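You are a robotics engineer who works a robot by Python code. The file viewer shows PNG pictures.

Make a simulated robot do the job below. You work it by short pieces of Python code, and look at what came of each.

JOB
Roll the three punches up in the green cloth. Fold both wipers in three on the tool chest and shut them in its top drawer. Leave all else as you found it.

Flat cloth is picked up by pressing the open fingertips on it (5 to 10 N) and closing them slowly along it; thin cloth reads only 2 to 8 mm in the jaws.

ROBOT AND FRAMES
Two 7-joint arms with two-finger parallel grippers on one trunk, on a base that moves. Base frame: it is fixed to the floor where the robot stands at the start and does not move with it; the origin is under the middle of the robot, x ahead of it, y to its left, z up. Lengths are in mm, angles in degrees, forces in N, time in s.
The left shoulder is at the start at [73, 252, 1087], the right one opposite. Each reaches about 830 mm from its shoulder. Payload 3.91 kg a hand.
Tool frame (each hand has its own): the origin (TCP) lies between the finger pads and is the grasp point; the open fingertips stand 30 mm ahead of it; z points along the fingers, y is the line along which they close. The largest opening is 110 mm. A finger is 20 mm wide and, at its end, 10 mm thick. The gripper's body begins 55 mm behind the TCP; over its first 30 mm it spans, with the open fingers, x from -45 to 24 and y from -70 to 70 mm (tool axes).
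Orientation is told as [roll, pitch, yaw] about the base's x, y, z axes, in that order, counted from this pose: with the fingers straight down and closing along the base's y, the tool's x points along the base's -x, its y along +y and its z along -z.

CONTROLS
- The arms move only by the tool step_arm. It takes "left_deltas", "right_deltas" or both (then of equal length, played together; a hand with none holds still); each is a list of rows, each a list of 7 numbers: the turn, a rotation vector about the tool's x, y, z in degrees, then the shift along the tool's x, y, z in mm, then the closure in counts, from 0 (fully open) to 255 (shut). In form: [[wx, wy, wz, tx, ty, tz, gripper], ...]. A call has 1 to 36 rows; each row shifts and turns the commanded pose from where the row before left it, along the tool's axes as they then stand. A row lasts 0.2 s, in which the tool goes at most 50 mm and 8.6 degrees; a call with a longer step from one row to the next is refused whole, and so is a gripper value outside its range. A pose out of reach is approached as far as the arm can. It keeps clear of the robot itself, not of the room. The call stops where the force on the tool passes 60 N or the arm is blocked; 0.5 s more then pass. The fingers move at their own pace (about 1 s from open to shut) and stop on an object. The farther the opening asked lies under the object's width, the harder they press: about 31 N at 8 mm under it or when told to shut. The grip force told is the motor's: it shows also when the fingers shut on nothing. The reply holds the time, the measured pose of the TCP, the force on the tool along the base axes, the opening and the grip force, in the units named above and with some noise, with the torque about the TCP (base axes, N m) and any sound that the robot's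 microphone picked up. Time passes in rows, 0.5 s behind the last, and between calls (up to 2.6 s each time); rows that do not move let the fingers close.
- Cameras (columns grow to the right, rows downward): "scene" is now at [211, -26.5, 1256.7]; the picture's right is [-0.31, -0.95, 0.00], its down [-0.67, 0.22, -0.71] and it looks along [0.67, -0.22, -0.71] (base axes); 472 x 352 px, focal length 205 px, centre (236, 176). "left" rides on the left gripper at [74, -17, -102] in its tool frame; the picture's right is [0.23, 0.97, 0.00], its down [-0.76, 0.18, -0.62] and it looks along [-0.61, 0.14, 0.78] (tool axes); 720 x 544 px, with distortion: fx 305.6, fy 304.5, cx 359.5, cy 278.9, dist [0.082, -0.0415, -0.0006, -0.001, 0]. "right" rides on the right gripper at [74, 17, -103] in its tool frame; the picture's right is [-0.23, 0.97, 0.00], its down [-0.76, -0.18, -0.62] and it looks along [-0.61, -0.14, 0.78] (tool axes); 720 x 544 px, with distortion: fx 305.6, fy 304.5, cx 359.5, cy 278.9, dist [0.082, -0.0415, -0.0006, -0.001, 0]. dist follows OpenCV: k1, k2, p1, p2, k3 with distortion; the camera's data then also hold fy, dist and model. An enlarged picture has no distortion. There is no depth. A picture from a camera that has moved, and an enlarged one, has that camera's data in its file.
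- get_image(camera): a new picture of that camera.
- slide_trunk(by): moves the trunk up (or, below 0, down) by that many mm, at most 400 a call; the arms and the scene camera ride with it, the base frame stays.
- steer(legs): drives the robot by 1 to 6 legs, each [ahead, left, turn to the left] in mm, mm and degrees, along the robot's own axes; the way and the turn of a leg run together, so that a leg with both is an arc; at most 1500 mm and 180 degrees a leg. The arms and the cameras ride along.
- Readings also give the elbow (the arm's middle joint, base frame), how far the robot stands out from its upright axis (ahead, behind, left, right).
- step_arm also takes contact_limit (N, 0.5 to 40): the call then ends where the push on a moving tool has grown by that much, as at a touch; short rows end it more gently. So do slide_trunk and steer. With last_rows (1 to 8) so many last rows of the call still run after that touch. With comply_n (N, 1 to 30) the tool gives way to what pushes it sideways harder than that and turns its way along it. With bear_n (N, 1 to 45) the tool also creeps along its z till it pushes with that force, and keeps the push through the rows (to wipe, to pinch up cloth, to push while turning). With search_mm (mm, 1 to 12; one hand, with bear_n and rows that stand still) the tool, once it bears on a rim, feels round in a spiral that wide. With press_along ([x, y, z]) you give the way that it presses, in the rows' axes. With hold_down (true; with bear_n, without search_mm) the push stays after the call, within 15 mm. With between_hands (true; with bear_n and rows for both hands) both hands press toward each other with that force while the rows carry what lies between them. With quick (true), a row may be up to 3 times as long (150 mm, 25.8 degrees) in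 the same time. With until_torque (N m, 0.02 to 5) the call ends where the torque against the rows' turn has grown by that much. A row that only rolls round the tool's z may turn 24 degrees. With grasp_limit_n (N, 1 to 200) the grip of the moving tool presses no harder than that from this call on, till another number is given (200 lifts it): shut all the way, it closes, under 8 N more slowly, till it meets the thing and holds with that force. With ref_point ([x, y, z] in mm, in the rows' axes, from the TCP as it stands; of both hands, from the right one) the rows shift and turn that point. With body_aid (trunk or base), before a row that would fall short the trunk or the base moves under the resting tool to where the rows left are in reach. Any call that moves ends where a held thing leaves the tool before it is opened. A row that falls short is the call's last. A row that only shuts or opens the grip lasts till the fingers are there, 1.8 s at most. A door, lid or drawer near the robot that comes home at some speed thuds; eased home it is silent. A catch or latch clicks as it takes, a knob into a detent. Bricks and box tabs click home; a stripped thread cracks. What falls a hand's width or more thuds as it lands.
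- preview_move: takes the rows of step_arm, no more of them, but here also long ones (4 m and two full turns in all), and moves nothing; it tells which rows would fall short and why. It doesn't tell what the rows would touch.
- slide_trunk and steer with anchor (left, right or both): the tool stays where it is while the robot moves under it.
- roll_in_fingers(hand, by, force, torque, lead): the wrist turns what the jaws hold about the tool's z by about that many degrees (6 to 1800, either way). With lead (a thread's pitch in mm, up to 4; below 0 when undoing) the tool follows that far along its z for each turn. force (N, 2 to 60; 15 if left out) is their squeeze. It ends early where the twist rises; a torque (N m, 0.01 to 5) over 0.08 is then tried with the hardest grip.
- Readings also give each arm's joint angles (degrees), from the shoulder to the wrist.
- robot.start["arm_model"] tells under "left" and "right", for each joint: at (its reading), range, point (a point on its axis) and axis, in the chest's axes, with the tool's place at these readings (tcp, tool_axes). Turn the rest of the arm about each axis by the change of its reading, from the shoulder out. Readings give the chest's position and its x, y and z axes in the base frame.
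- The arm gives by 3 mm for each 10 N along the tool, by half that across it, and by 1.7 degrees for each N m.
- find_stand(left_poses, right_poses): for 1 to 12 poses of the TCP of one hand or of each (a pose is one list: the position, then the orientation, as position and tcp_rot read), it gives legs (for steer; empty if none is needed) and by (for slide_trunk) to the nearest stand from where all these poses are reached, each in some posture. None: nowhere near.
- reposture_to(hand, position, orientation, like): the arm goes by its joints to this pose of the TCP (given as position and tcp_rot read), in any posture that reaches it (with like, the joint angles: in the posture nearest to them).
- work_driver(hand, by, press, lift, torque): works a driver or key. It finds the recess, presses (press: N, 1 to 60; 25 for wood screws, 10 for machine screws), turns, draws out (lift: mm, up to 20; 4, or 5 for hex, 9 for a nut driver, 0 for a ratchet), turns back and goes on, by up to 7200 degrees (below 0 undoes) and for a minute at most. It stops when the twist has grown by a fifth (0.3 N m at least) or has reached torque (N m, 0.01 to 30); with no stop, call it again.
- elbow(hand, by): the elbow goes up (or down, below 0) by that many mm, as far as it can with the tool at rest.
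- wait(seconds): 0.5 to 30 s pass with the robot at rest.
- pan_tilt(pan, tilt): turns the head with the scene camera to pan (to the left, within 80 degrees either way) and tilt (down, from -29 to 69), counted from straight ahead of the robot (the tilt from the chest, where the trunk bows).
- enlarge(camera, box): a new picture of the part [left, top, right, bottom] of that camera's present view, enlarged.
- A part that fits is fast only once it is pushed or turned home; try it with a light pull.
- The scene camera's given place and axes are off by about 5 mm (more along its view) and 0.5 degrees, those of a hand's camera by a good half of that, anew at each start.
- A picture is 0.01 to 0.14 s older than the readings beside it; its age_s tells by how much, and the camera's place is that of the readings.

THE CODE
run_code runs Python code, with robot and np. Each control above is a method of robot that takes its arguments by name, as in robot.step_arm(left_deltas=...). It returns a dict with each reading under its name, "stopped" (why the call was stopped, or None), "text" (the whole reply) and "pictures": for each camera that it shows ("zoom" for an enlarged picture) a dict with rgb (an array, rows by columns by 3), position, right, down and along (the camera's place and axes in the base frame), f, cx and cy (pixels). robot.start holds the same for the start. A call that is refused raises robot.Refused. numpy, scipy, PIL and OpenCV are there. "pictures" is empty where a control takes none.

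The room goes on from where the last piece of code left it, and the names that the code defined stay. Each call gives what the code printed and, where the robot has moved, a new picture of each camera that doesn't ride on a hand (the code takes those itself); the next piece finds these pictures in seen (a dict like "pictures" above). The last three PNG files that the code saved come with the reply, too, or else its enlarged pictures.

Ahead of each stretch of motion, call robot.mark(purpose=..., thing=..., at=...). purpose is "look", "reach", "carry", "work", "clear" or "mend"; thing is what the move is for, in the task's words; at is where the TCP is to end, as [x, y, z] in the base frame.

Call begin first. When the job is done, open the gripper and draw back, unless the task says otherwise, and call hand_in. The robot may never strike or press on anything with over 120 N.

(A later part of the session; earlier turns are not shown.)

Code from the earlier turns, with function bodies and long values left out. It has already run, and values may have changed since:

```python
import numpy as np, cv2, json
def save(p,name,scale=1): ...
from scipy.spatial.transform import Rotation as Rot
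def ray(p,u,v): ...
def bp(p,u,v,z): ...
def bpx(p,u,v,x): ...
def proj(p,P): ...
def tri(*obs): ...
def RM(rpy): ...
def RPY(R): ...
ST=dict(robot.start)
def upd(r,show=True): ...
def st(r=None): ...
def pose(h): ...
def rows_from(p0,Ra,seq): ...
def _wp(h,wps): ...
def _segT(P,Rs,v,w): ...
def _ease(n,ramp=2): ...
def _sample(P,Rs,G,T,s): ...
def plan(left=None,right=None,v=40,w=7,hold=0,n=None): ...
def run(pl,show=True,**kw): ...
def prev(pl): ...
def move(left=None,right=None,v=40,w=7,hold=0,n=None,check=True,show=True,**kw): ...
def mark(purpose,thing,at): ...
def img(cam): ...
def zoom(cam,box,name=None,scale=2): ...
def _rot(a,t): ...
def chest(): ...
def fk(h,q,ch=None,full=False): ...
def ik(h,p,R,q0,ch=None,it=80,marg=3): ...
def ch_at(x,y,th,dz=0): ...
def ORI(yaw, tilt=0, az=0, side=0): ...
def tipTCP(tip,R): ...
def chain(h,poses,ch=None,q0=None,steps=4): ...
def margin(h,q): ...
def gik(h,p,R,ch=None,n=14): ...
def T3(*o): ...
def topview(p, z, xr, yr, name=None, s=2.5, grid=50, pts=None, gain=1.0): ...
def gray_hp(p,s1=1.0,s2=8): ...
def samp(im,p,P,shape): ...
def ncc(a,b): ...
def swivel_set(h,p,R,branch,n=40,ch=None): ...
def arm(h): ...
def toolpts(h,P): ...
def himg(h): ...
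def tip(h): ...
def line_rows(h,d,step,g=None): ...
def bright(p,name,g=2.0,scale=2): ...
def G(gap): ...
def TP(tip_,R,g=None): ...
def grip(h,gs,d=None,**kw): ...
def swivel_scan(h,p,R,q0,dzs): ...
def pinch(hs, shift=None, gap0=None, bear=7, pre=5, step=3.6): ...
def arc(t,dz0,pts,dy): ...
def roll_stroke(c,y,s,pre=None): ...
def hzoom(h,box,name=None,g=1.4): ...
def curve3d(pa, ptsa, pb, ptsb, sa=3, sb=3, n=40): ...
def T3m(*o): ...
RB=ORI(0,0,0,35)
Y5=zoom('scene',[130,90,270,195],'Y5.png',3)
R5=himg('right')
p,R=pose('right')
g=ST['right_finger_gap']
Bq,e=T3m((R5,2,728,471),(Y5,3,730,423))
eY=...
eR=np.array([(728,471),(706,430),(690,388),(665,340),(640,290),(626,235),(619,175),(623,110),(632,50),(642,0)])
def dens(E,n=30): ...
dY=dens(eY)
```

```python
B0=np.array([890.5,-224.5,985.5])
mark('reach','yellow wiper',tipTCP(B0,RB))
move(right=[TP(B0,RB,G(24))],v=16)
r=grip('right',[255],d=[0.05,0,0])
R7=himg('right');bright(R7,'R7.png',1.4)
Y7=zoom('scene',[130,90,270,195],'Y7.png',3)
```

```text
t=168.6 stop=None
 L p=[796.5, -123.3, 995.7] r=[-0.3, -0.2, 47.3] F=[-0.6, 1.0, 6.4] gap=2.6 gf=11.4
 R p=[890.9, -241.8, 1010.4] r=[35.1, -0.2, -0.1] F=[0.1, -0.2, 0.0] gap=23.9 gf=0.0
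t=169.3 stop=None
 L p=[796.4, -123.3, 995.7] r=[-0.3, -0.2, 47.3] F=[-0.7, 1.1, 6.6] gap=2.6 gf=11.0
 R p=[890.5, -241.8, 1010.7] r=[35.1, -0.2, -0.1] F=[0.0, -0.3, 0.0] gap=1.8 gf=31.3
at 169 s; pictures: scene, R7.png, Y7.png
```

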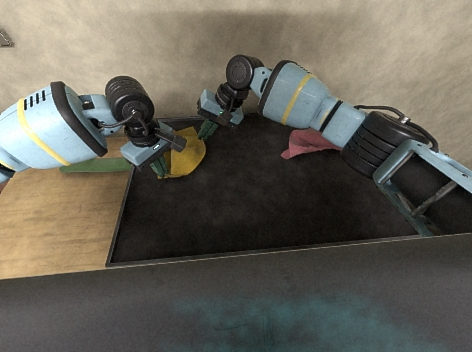

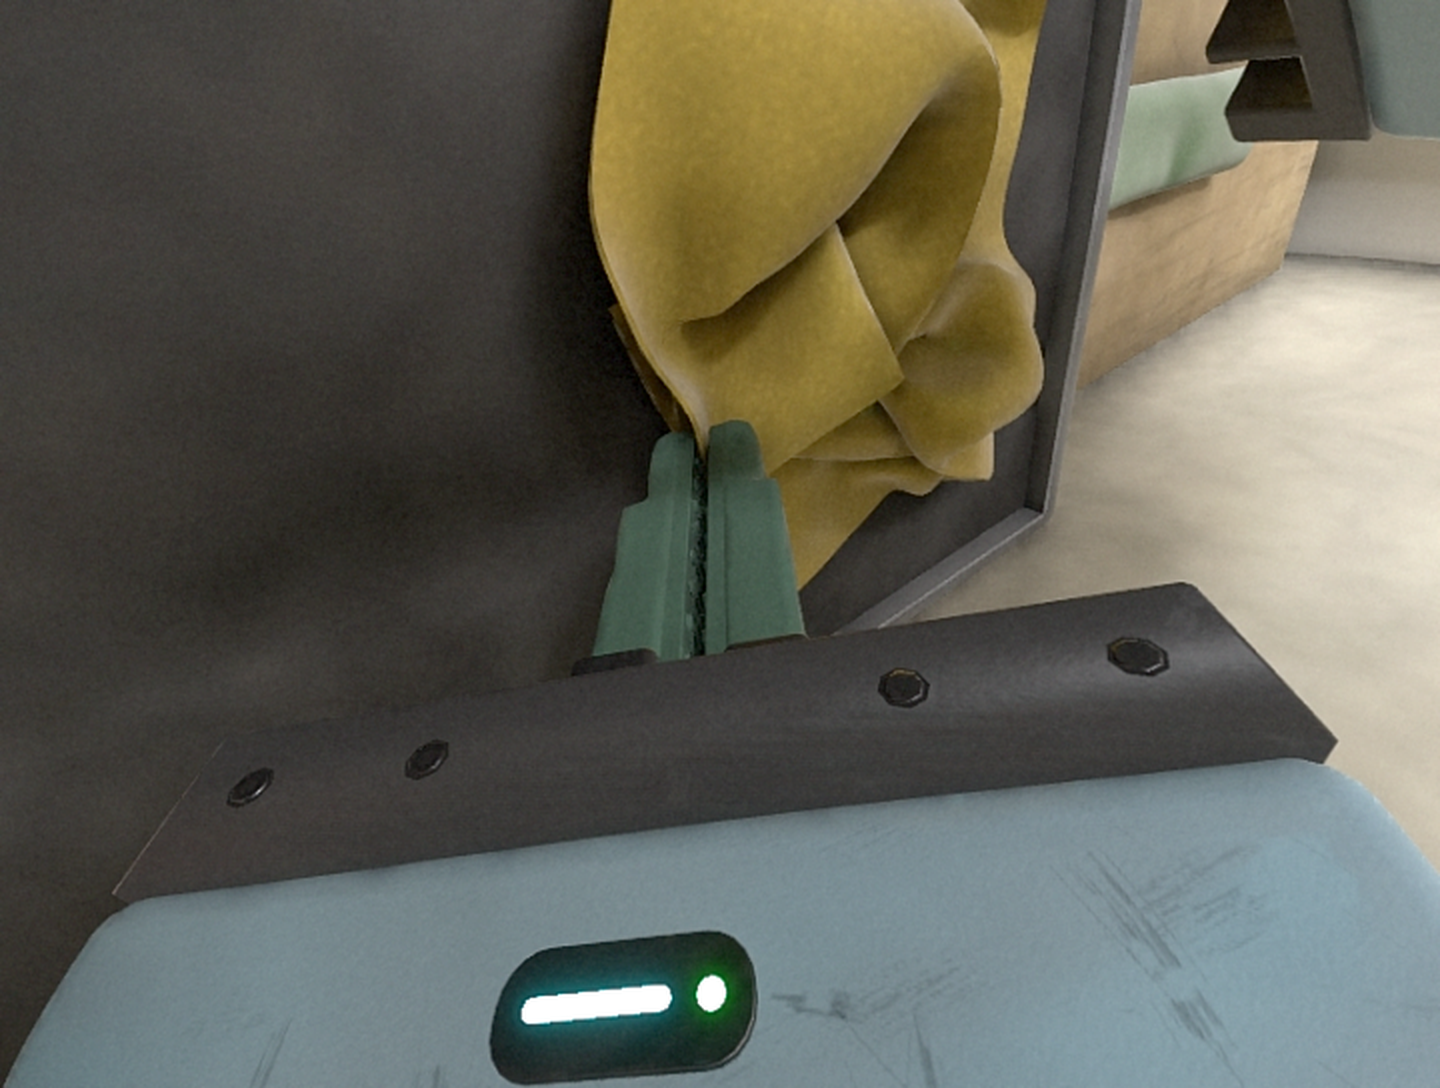

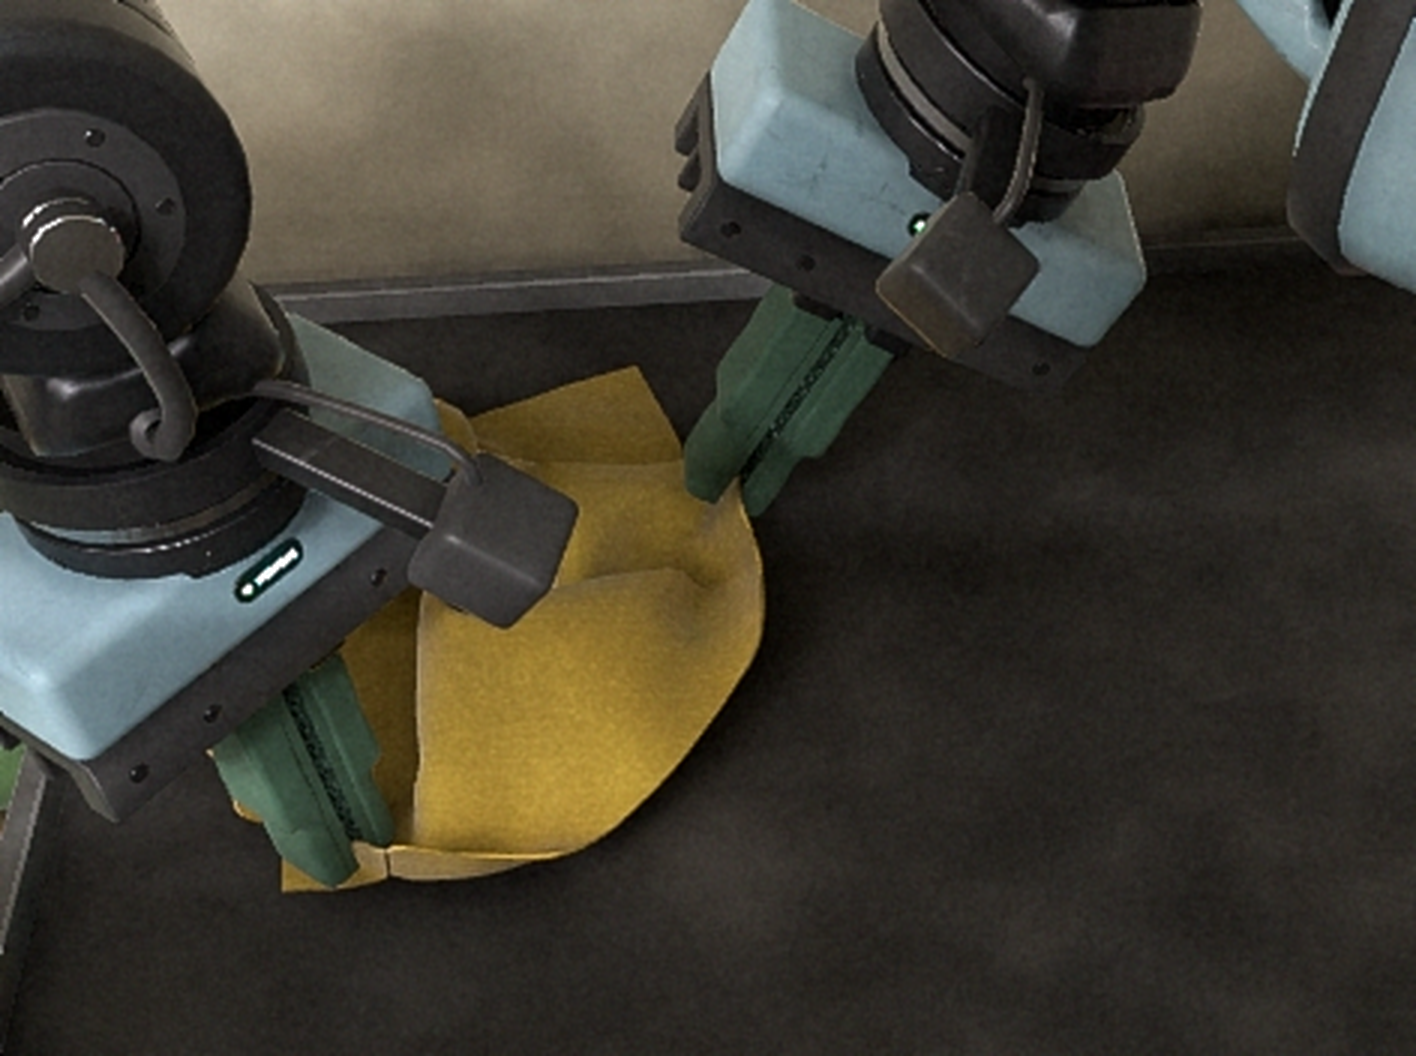

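```python
from scipy.spatial import cKDTree
def handcloud(h,p,R):
    pts=[]
    def box(x,y,z,s=8):
        X,Y,Z=np.meshgrid(np.linspace(*x,max(2,int((x[1]-x[0])/s)+1)),np.linspace(*y,max(2,int((y[1]-y[0])/s)+1)),np.linspace(*z,max(2,int((z[1]-z[0])/s)+1)))
        pts.append(np.c_[X.ravel(),Y.ravel(),Z.ravel()])
    box((-10,10),(-15,15),(-55,30));box((-45,24),(-70,70),(-100,-55))
    cy=-17 if h=='left' else 17
    box((55,100),(cy-22,cy+22),(-135,-90))
    a=np.linspace(0,2*np.pi,24)
    for z in np.arange(-230,-100,10): pts.append(np.c_[48*np.cos(a),48*np.sin(a),np.full(24,z)])
    return np.concatenate(pts)@R.T+p
def seqposes(h,rows):
    p,R=pose(h);out=[]
    for r in rows:
        p=p+R@np.array(r[3:6]);R=R@Rot.from_rotvec(r[:3],degrees=True).as_matrix();out.append((p,R))
    return out
def clear(pl):
    n=len(next(iter(pl.values())))
    S={h:(seqposes(h,pl[h+'_deltas']) if h+'_deltas' in pl else [pose(h)]*n) for h in('left','right')}
    ds=[];sp=[]
    for (a,A),(b,B) in zip(S['left'],S['right']):
        ds.append(cKDTree(handcloud('left',a,A)).query(handcloud('right',b,B))[0].min());sp.append(np.linalg.norm(a+30*A[:,2]-b-30*B[:,2]))
    print('clear',np.round(ds).astype(int).tolist());print('span',np.round(sp).astype(int).tolist())
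HD=-2.9
ex=np.array([np.cos(np.radians(HD)),np.sin(np.radians(HD)),0]);ey=np.array([-ex[1],ex[0],0])
L=[TP([790,-125,1030],ORI(45,8,HD,-3)),TP([750,-135,1150],ORI(40,28,HD,-8)),TP([715,-142,1235],ORI(35,40,HD,-8))]
Rr=[TP([870,-262,1045],ORI(-8,4,HD,30)),TP([780,-315,1152],ORI(-45,26,HD,16)),TP([705,-337,1232],ORI(-72,40,HD,10))]
pl=plan(L,Rr,v=32);print(len(pl['left_deltas']));clear(pl);print(prev(pl))
```

```text
14
clear [49, 56, 66, 70, 68, 64, 61, 58, 56, 57, 56, 55, 53, 52]
span [143, 149, 157, 163, 168, 172, 176, 179, 183, 186, 189, 192, 194, 195]
every row is in reach
at 169 s; pictures: scene
```

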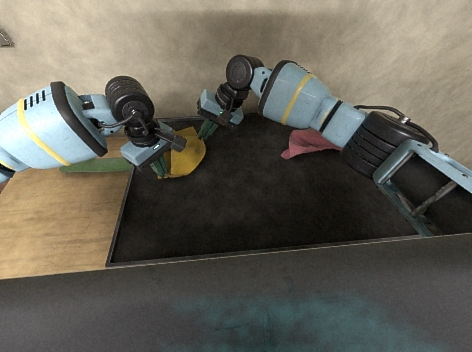

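```python
L=[TP([790,-125,1030],ORI(45,8,HD,-3)),TP([750,-137,1150],ORI(40,28,HD,-8)),TP([715,-146,1240],ORI(35,40,HD,-8))]
Rr=[TP([870,-262,1045],ORI(-8,4,HD,30)),TP([780,-313,1152],ORI(-45,26,HD,16)),TP([705,-333,1236],ORI(-72,40,HD,10))]
mark('work','yellow wiper',L[-1][0])
move(L,Rr,v=30,grasp_limit_n=200)
S0=img('scene');save(S0,'S0.png',2)
R7=himg('right');bright(R7,'R7.png',1.4)
L7=himg('left');bright(L7,'L7.png',1.4)
```

```text
t=172.6 stop=None
 L p=[697.0, -141.3, 1260.0] r=[-32.1, -25.8, 39.5] F=[0.9, 1.4, -0.9] gap=2.6 gf=11.3
 R p=[687.0, -337.4, 1258.1] r=[40.6, -6.0, -70.7] F=[0.0, -0.2, -0.6] gap=1.8 gf=31.0
at 174 s; pictures: scene, S0.png, R7.png, L7.png
```

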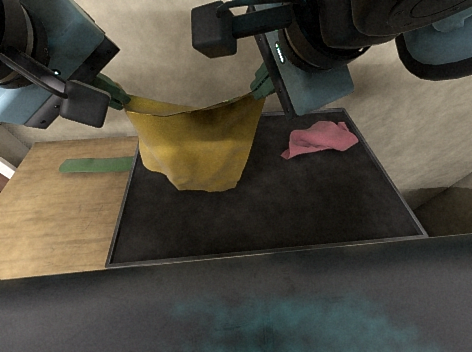

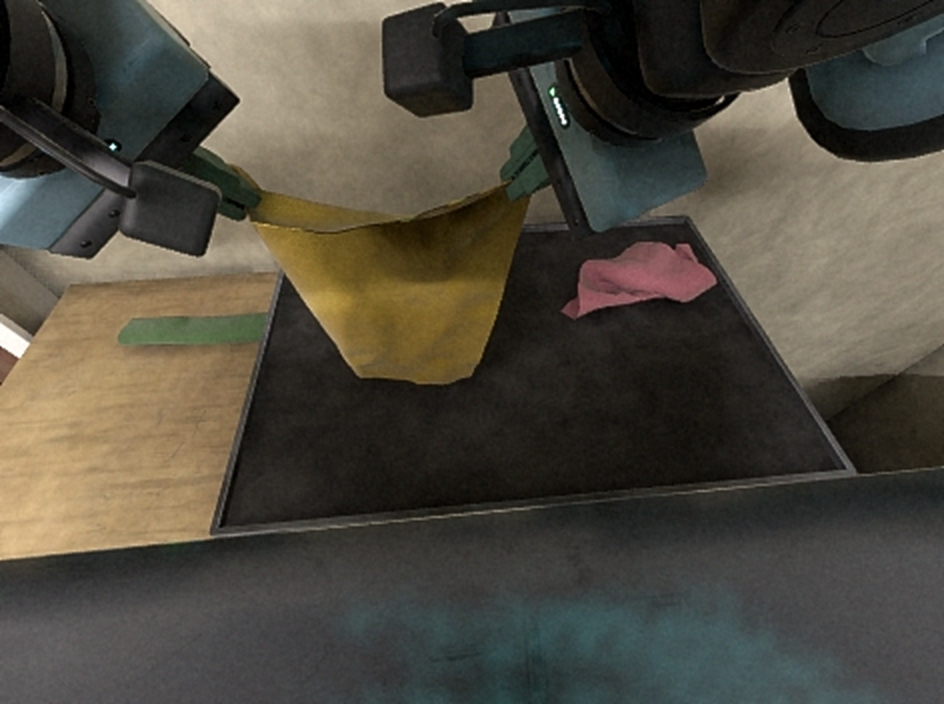

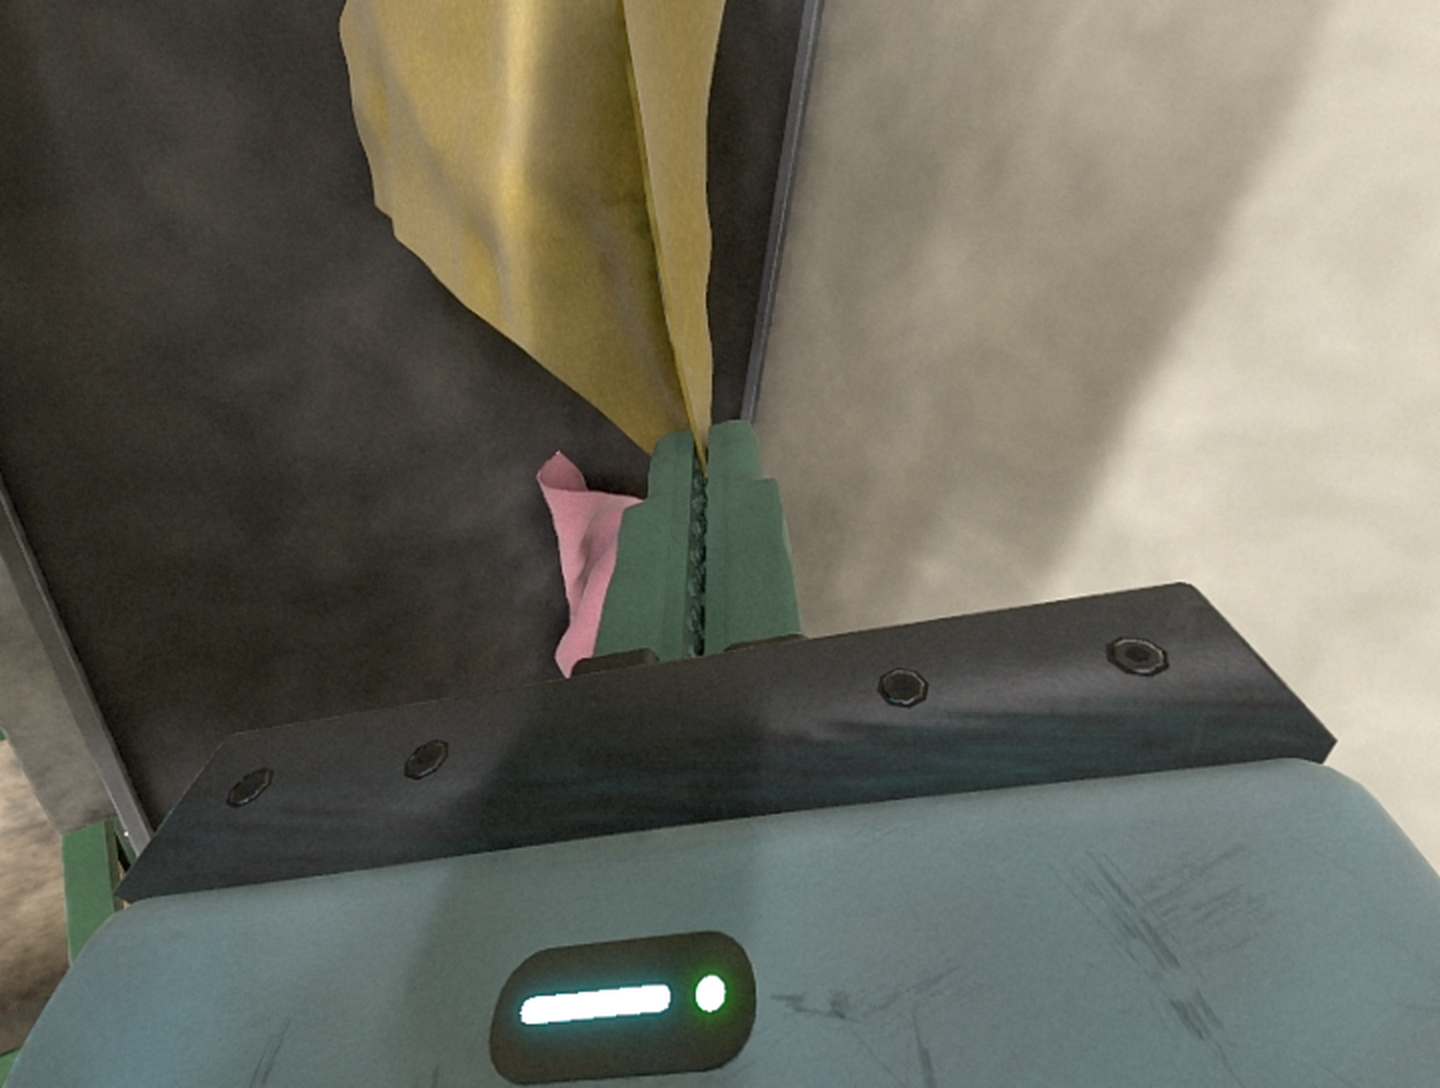

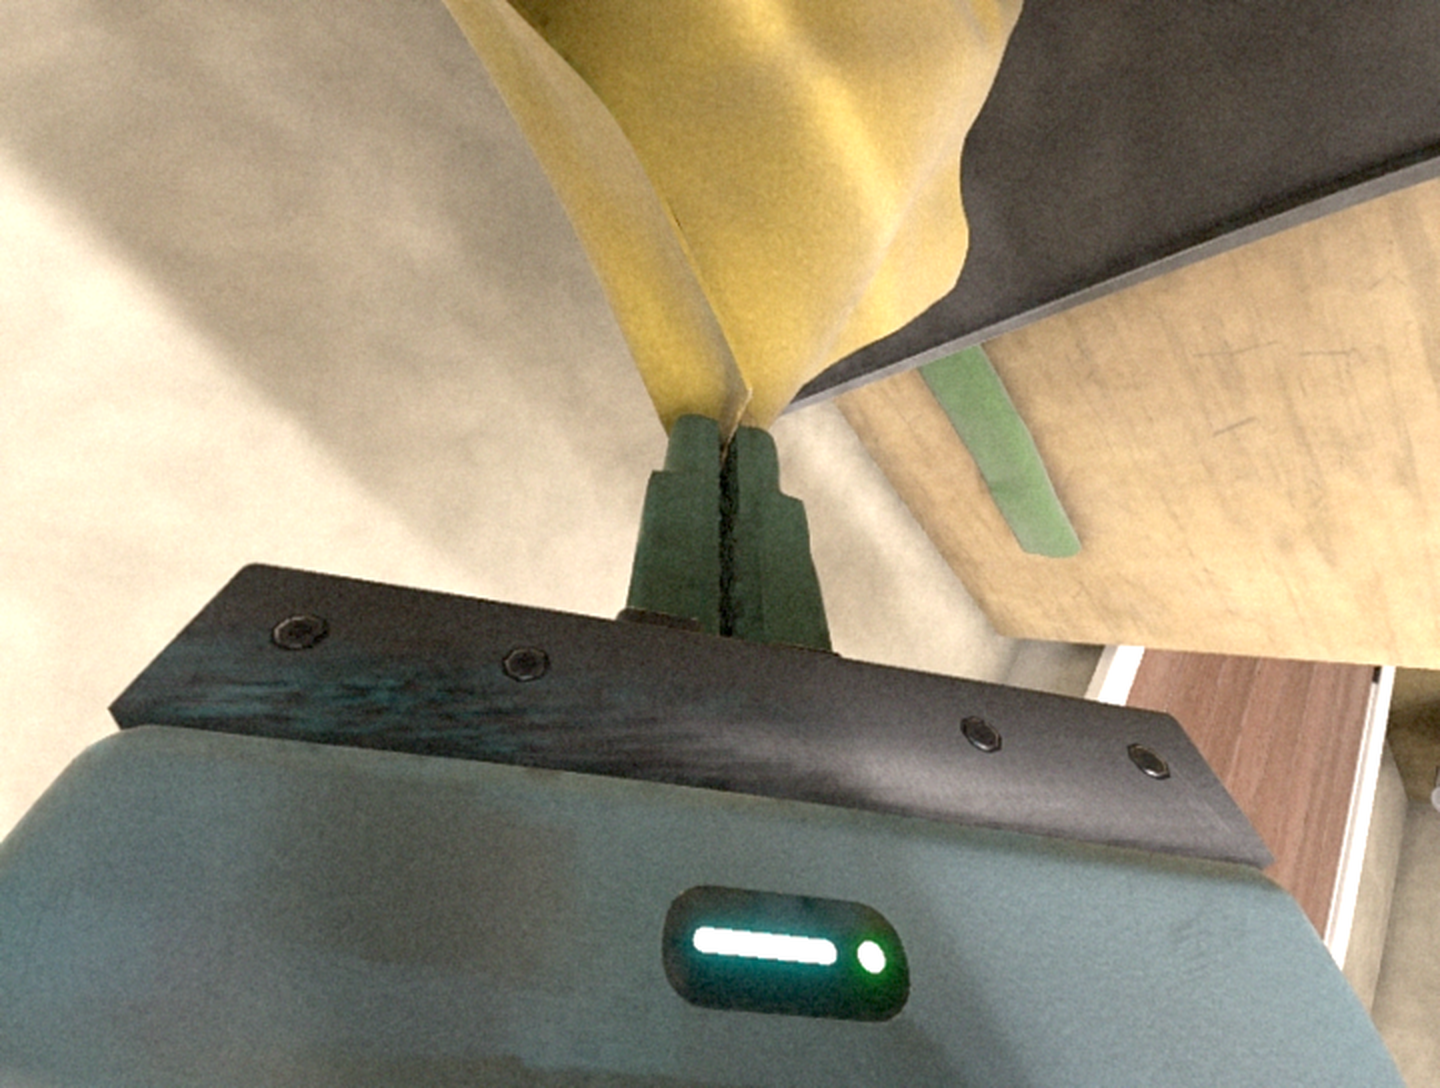

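```python
Y8=zoom('scene',[95,60,285,202],'Y8.png',3)
L8=hzoom('left',[200,0,540,257],'L8.png',1.1)
Y9=zoom('scene',[95,75,165,127],'Y9.png',3)
print(tip('left'),tip('right'));arm('left');arm('right')
```

```text
[ 715.7 -146.6 1237.1] [ 706.2 -333.2 1235.4]
left [115.0, 41.5, -64.5, 136.6, -99.3, 100.7, -53.0] elbow [627.9, 182.1, 1310.0] wrist [ 578.7 -107.9 1405. ] chest [326.7, -255.4, 1243.9]
right [114.6, 27.8, -66.4, 131.6, 75.9, -103.0, 164.8] elbow [623.8, -654.1, 1314.9] wrist [ 565.2 -364.  1402. ] chest [326.7, -255.4, 1243.9]
at 176 s; pictures: Y8.png, L8.png, Y9.png
```

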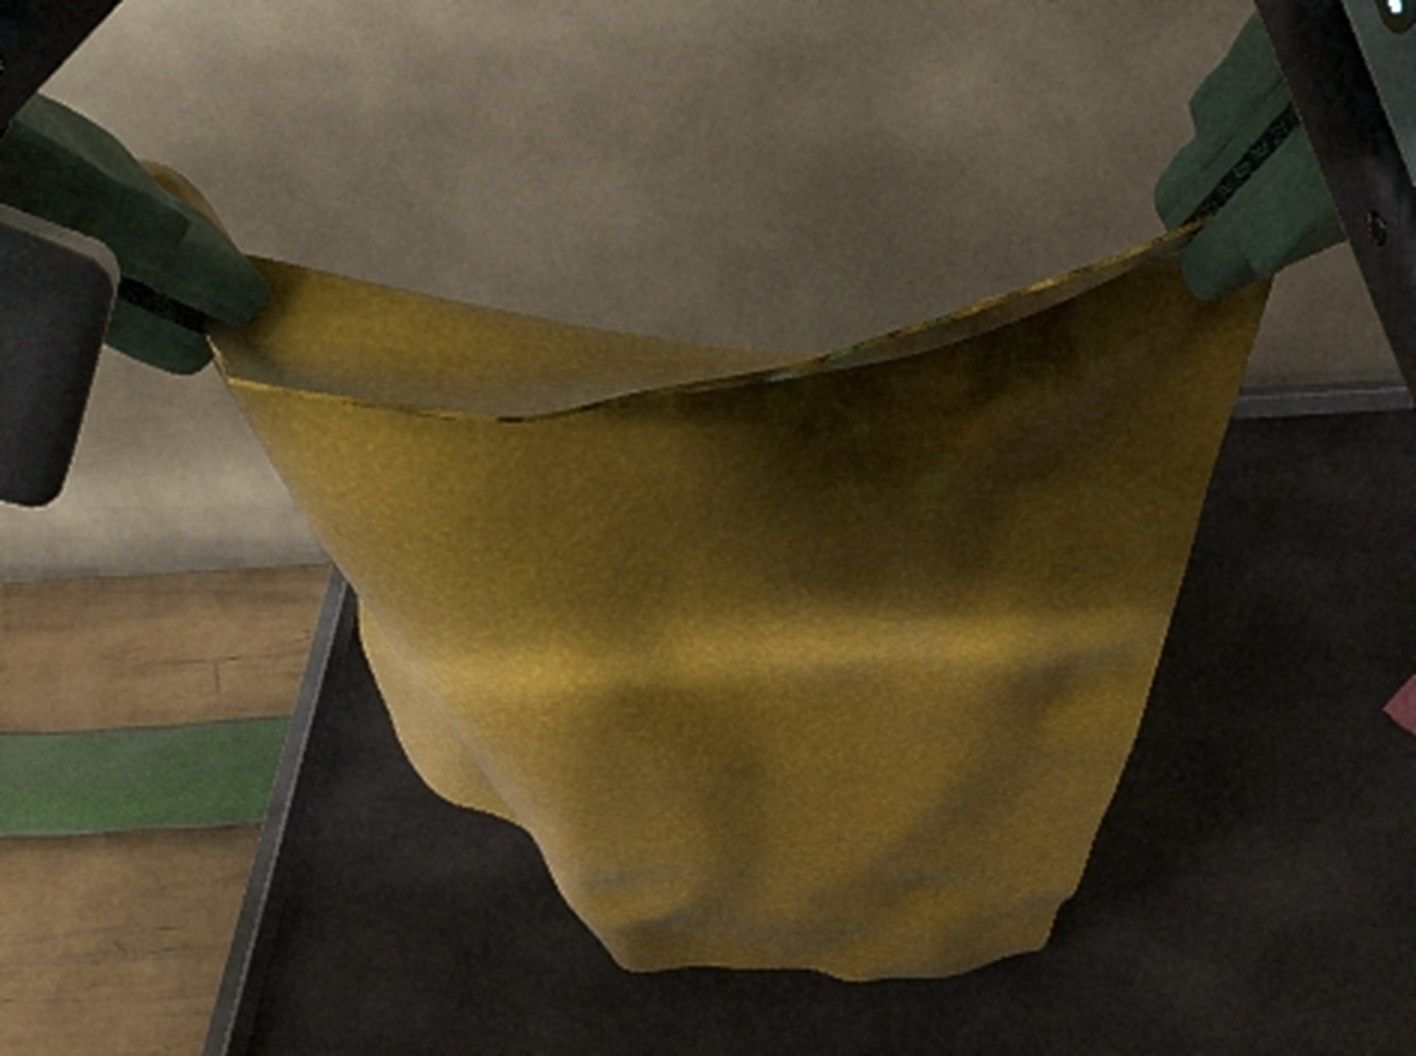

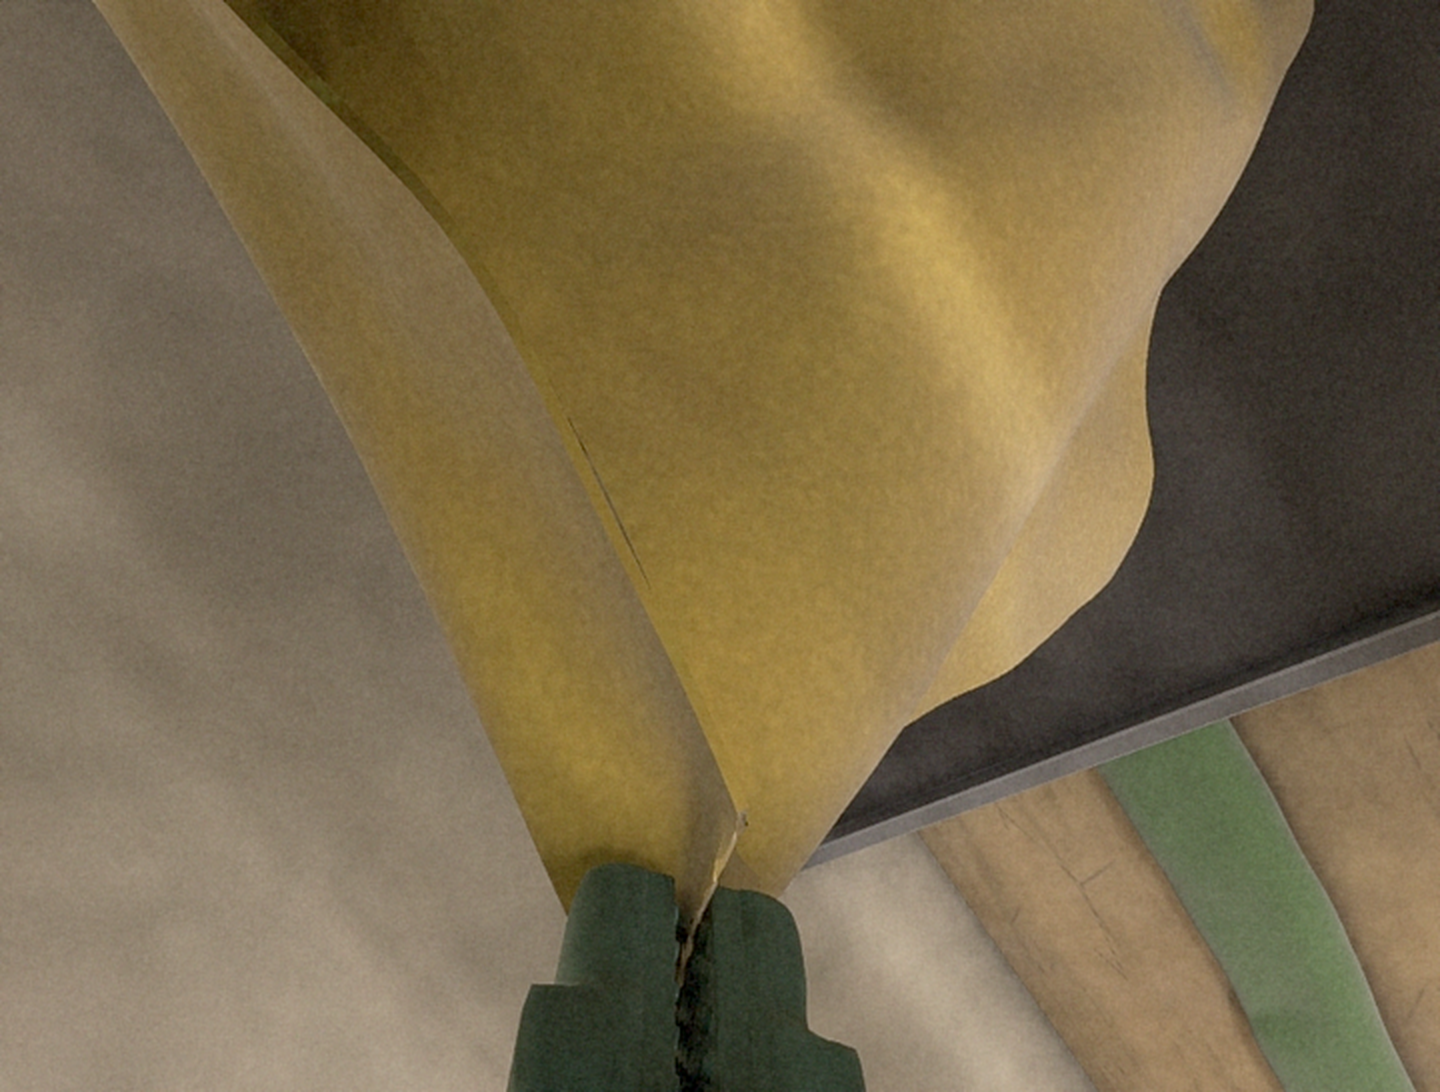

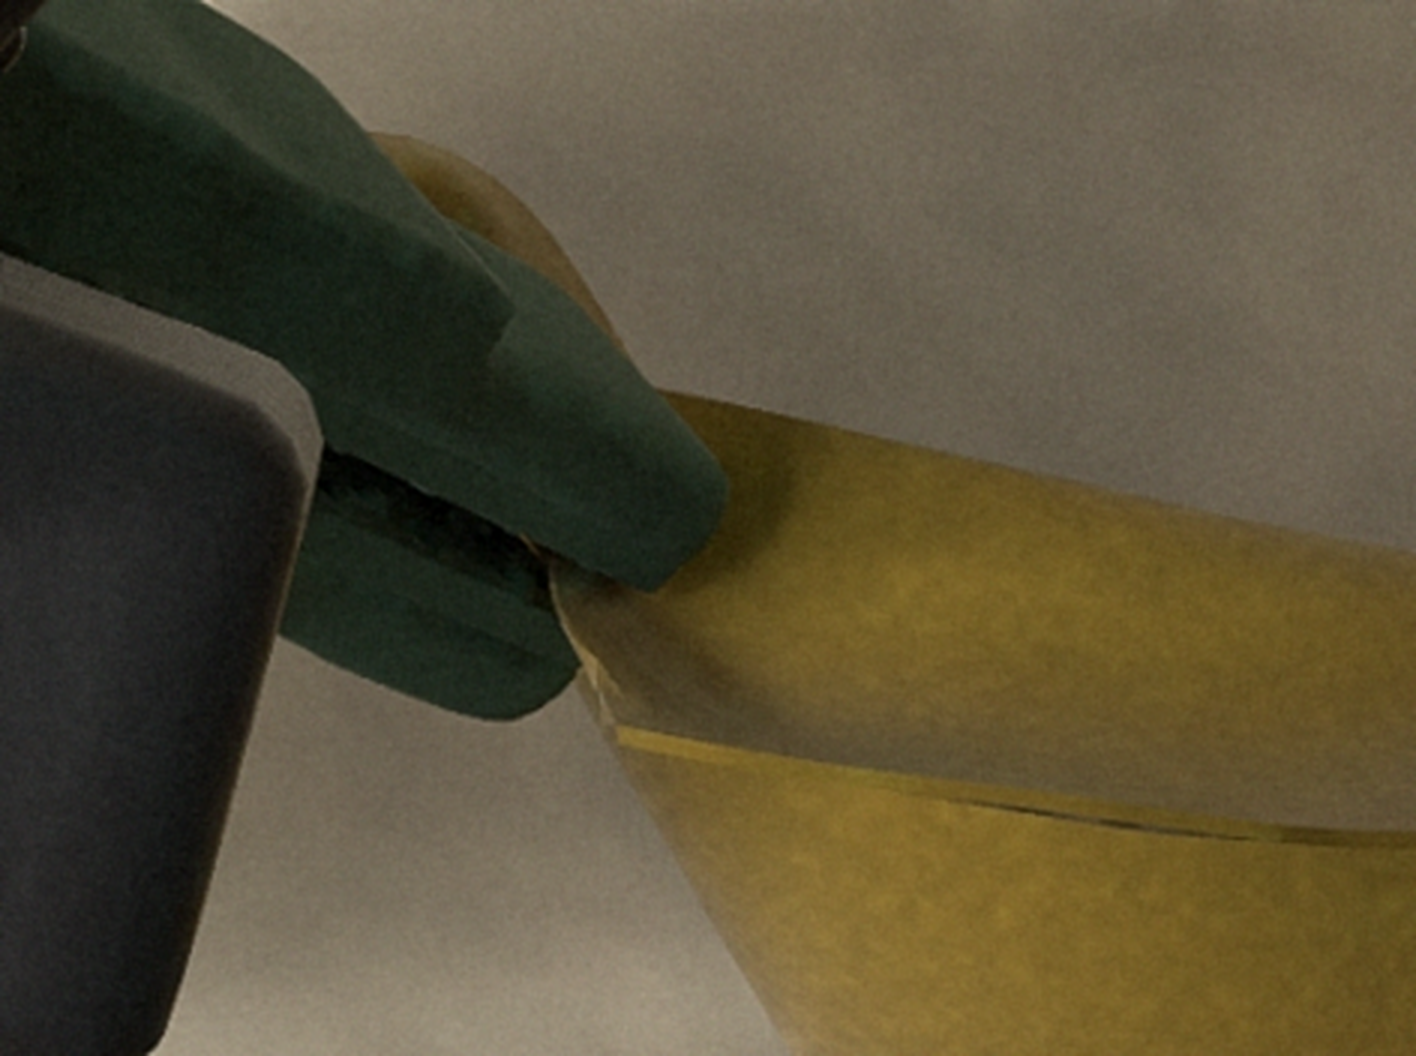

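```python
print(T3m((R7,2,376,205),(Y8,3,1045,945)))
print(T3m((R7,2,398,240),(Y8,3,1078,890)))
print(T3m((R7,2,340,25),(Y8,3,860,980)),T3m((R7,2,340,25),(Y8,3,950,975)))
print(T3m((L8,2,1160,290),(Y8,3,530,828)))
print(T3m((L8,2,1150,490),(Y8,3,450,803)),T3m((L8,2,1110,585),(Y8,3,410,765)),T3m((L8,2,905,725),(Y8,3,360,630)))
for q in [(625,968),(860,980),(1045,945),(530,828),(440,800),(360,630)]:
    print(q,bp(Y8,q[0]/3,q[1]/3,966).round())
R8=hzoom('right',[140,0,400,197],'R8.png',1.3)
```

```text
(array([ 717.7, -302.4,  977.5]), [2.6, 2.6])
(array([ 713.8, -312.8, 1013.1]), [2.3, 2.3])
(array([ 714.7, -238.4,  975.4]), [3.8, 3.8]) (array([ 697.5, -255.6, 1011.5]), [17.8, 17.8])
(array([ 743.7, -151.2, 1039.6]), [2.5, 2.5])
(array([ 790.4, -111.7, 1001.2]), [3.3, 3.3]) (array([816. , -94.5, 995.5]), [4.5, 4.5]) (array([ 773.3, -122.8, 1113.8]), [12.3, 12.3])
(625, 968) [ 736. -162.  966.]
(860, 980) [ 720. -242.  966.]
(1045, 945) [ 725. -306.  966.]
(530, 828) [ 802. -126.  966.]
(440, 800) [820. -92. 966.]
(360, 630) [914. -52. 966.]
at 176 s; pictures: R8.png
```

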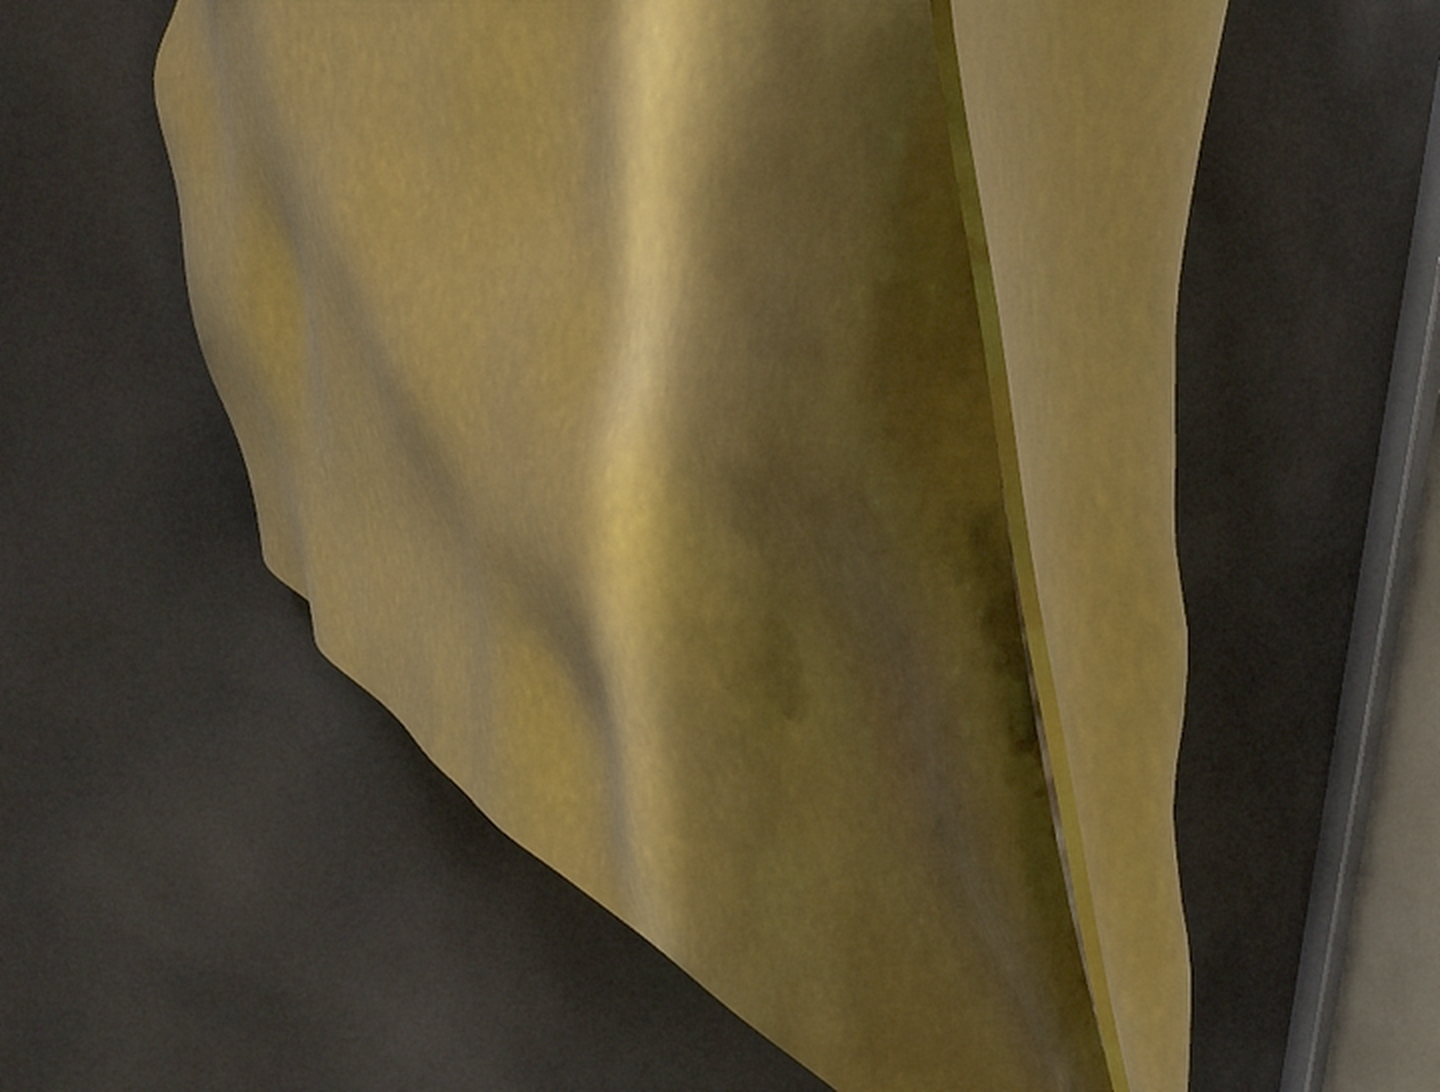

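```python
print(S0['position'],S0['along'])
for z,t,x in[(1400,60,740),(1400,60,760),(1440,65,760)]:
    L=[TP([x+5,-150,z+2],ORI(35,t,HD,-8))]
    Rr=[TP([x-5,-352,z-2],ORI(-72,t,HD,10))]
    pl=plan(L,Rr,v=30);print(len(pl['left_deltas']));clear(pl);print(prev(pl))
    print(proj(S0,np.array([[x,-150,z],[x,-352,z],[x,-250,965]])))
```

```text
[ 439.7 -267.9 1409.2] [ 0.6 -0.1 -0.8]
8
clear [46, 48, 50, 52, 54, 56, 58, 58]
span [188, 189, 192, 195, 197, 200, 201, 202]
left hand would fall short: row 5, 6, 7, 8 (row 5: the arm would meet the robot's body; short by 23.0 mm and 3.0 degrees; the last pose is in reach with the trunk moved by -150.0 mm; with body_aid the robot looks for a place from which the rows are in reach)
right hand would fall short: row 5, 6, 7, 8 (row 5: the arm would meet the robot's body; short by 19.0 mm and 2.0 degrees; the last pose is in reach with the trunk moved by -150.0 mm; with body_aid the robot looks for a place from which the rows are in reach)
[[ 48.4 -86.6]
 [281.1 -88.3]
 [213.2 185. ]]
8
clear [46, 48, 50, 52, 54, 56, 58, 58]
span [188, 189, 192, 195, 197, 200, 201, 202]
left hand would fall short: row 5, 6, 7, 8 (row 5: the arm would meet the robot's body; short by 9.0 mm and 1.0 degrees; the last pose is in reach with the trunk moved by -150.0 mm; with body_aid the robot looks for a place from which the rows are in reach)
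right hand would fall short: row 5, 6, 7, 8 (row 5: the arm would meet the robot's body; short by 7.0 mm and 1.0 degrees; the last pose is in reach with the trunk moved by -150.0 mm; with body_aid the robot looks for a place from which the rows are in reach)
[[ 57.2 -87.8]
 [275.7 -89.2]
 [212.6 178.7]]
9
clear [46, 47, 49, 51, 53, 55, 57, 58, 58]
span [188, 189, 191, 193, 196, 198, 200, 202, 202]
left hand would fall short: row 5, 6, 7, 8, 9 (row 5: the arm would meet the robot's body; short by 23.0 mm and 3.0 degrees; the last pose is in reach with the trunk moved by -100.0 mm; with body_aid the robot looks for a place from which the rows are in reach)
right hand would fall short: row 5, 6, 7, 8, 9 (row 5: the arm would meet the robot's body; short by 20.0 mm and 3.0 degrees; the last pose is in reach with the trunk moved by -150.0 mm; with body_aid the robot looks for a place from which the rows are in reach)
[[  19.3 -175.4]
 [ 283.3 -168.6]
 [ 212.6  178.7]]
at 176 s; pictures: scene
```

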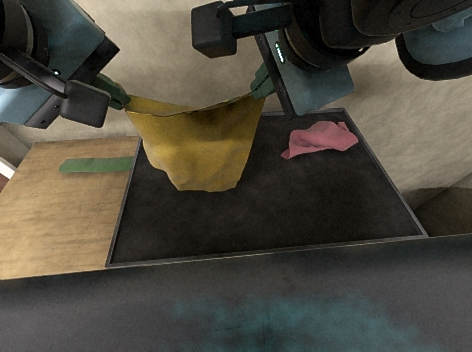

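```python
for z,t,x,sd in[(1400,55,790,10),(1400,50,790,14),(1420,55,800,14)]:
    L=[TP([x+5,-153,z+2],ORI(35,t,HD,-sd))]
    Rr=[TP([x-5,-355,z-2],ORI(-72,t,HD,sd))]
    pl=plan(L,Rr,v=30);print(len(pl['left_deltas']));clear(pl);print(prev(pl))
```

```text
8
clear [46, 48, 51, 54, 57, 60, 62, 63]
span [188, 189, 192, 195, 197, 200, 201, 202]
every row is in reach
8
clear [47, 51, 57, 63, 69, 75, 79, 81]
span [188, 189, 192, 195, 197, 200, 201, 202]
every row is in reach
9
clear [47, 50, 55, 61, 66, 71, 76, 79, 81]
span [188, 189, 191, 193, 196, 198, 200, 202, 202]
every row is in reach
at 176 s; pictures: scene
```

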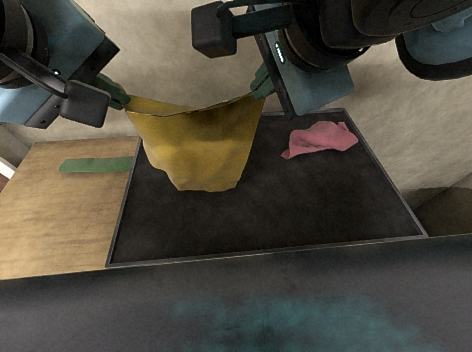

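```python
L=[TP([795,-153,1402],ORI(35,50,HD,-12))]
Rr=[TP([785,-355,1398],ORI(-72,50,HD,12))]
mark('work','yellow wiper',L[-1][0])
move(L,Rr,v=30)
S0=img('scene');save(S0,'S0.png',2)
R7=himg('right');bright(R7,'R7.png',1.4)
L7=himg('left');bright(L7,'L7.png',1.2)
```

```text
t=178.0 stop=None
 L p=[773.5, -147.5, 1422.1] r=[-42.7, -31.7, 41.9] F=[1.5, -3.4, -1.0] gap=2.9 gf=11.5
 R p=[762.0, -358.6, 1418.1] r=[50.5, -8.3, -70.3] F=[0.1, 5.1, -0.8] gap=1.8 gf=30.9
at 179 s; pictures: scene, S0.png, R7.png, L7.png
```

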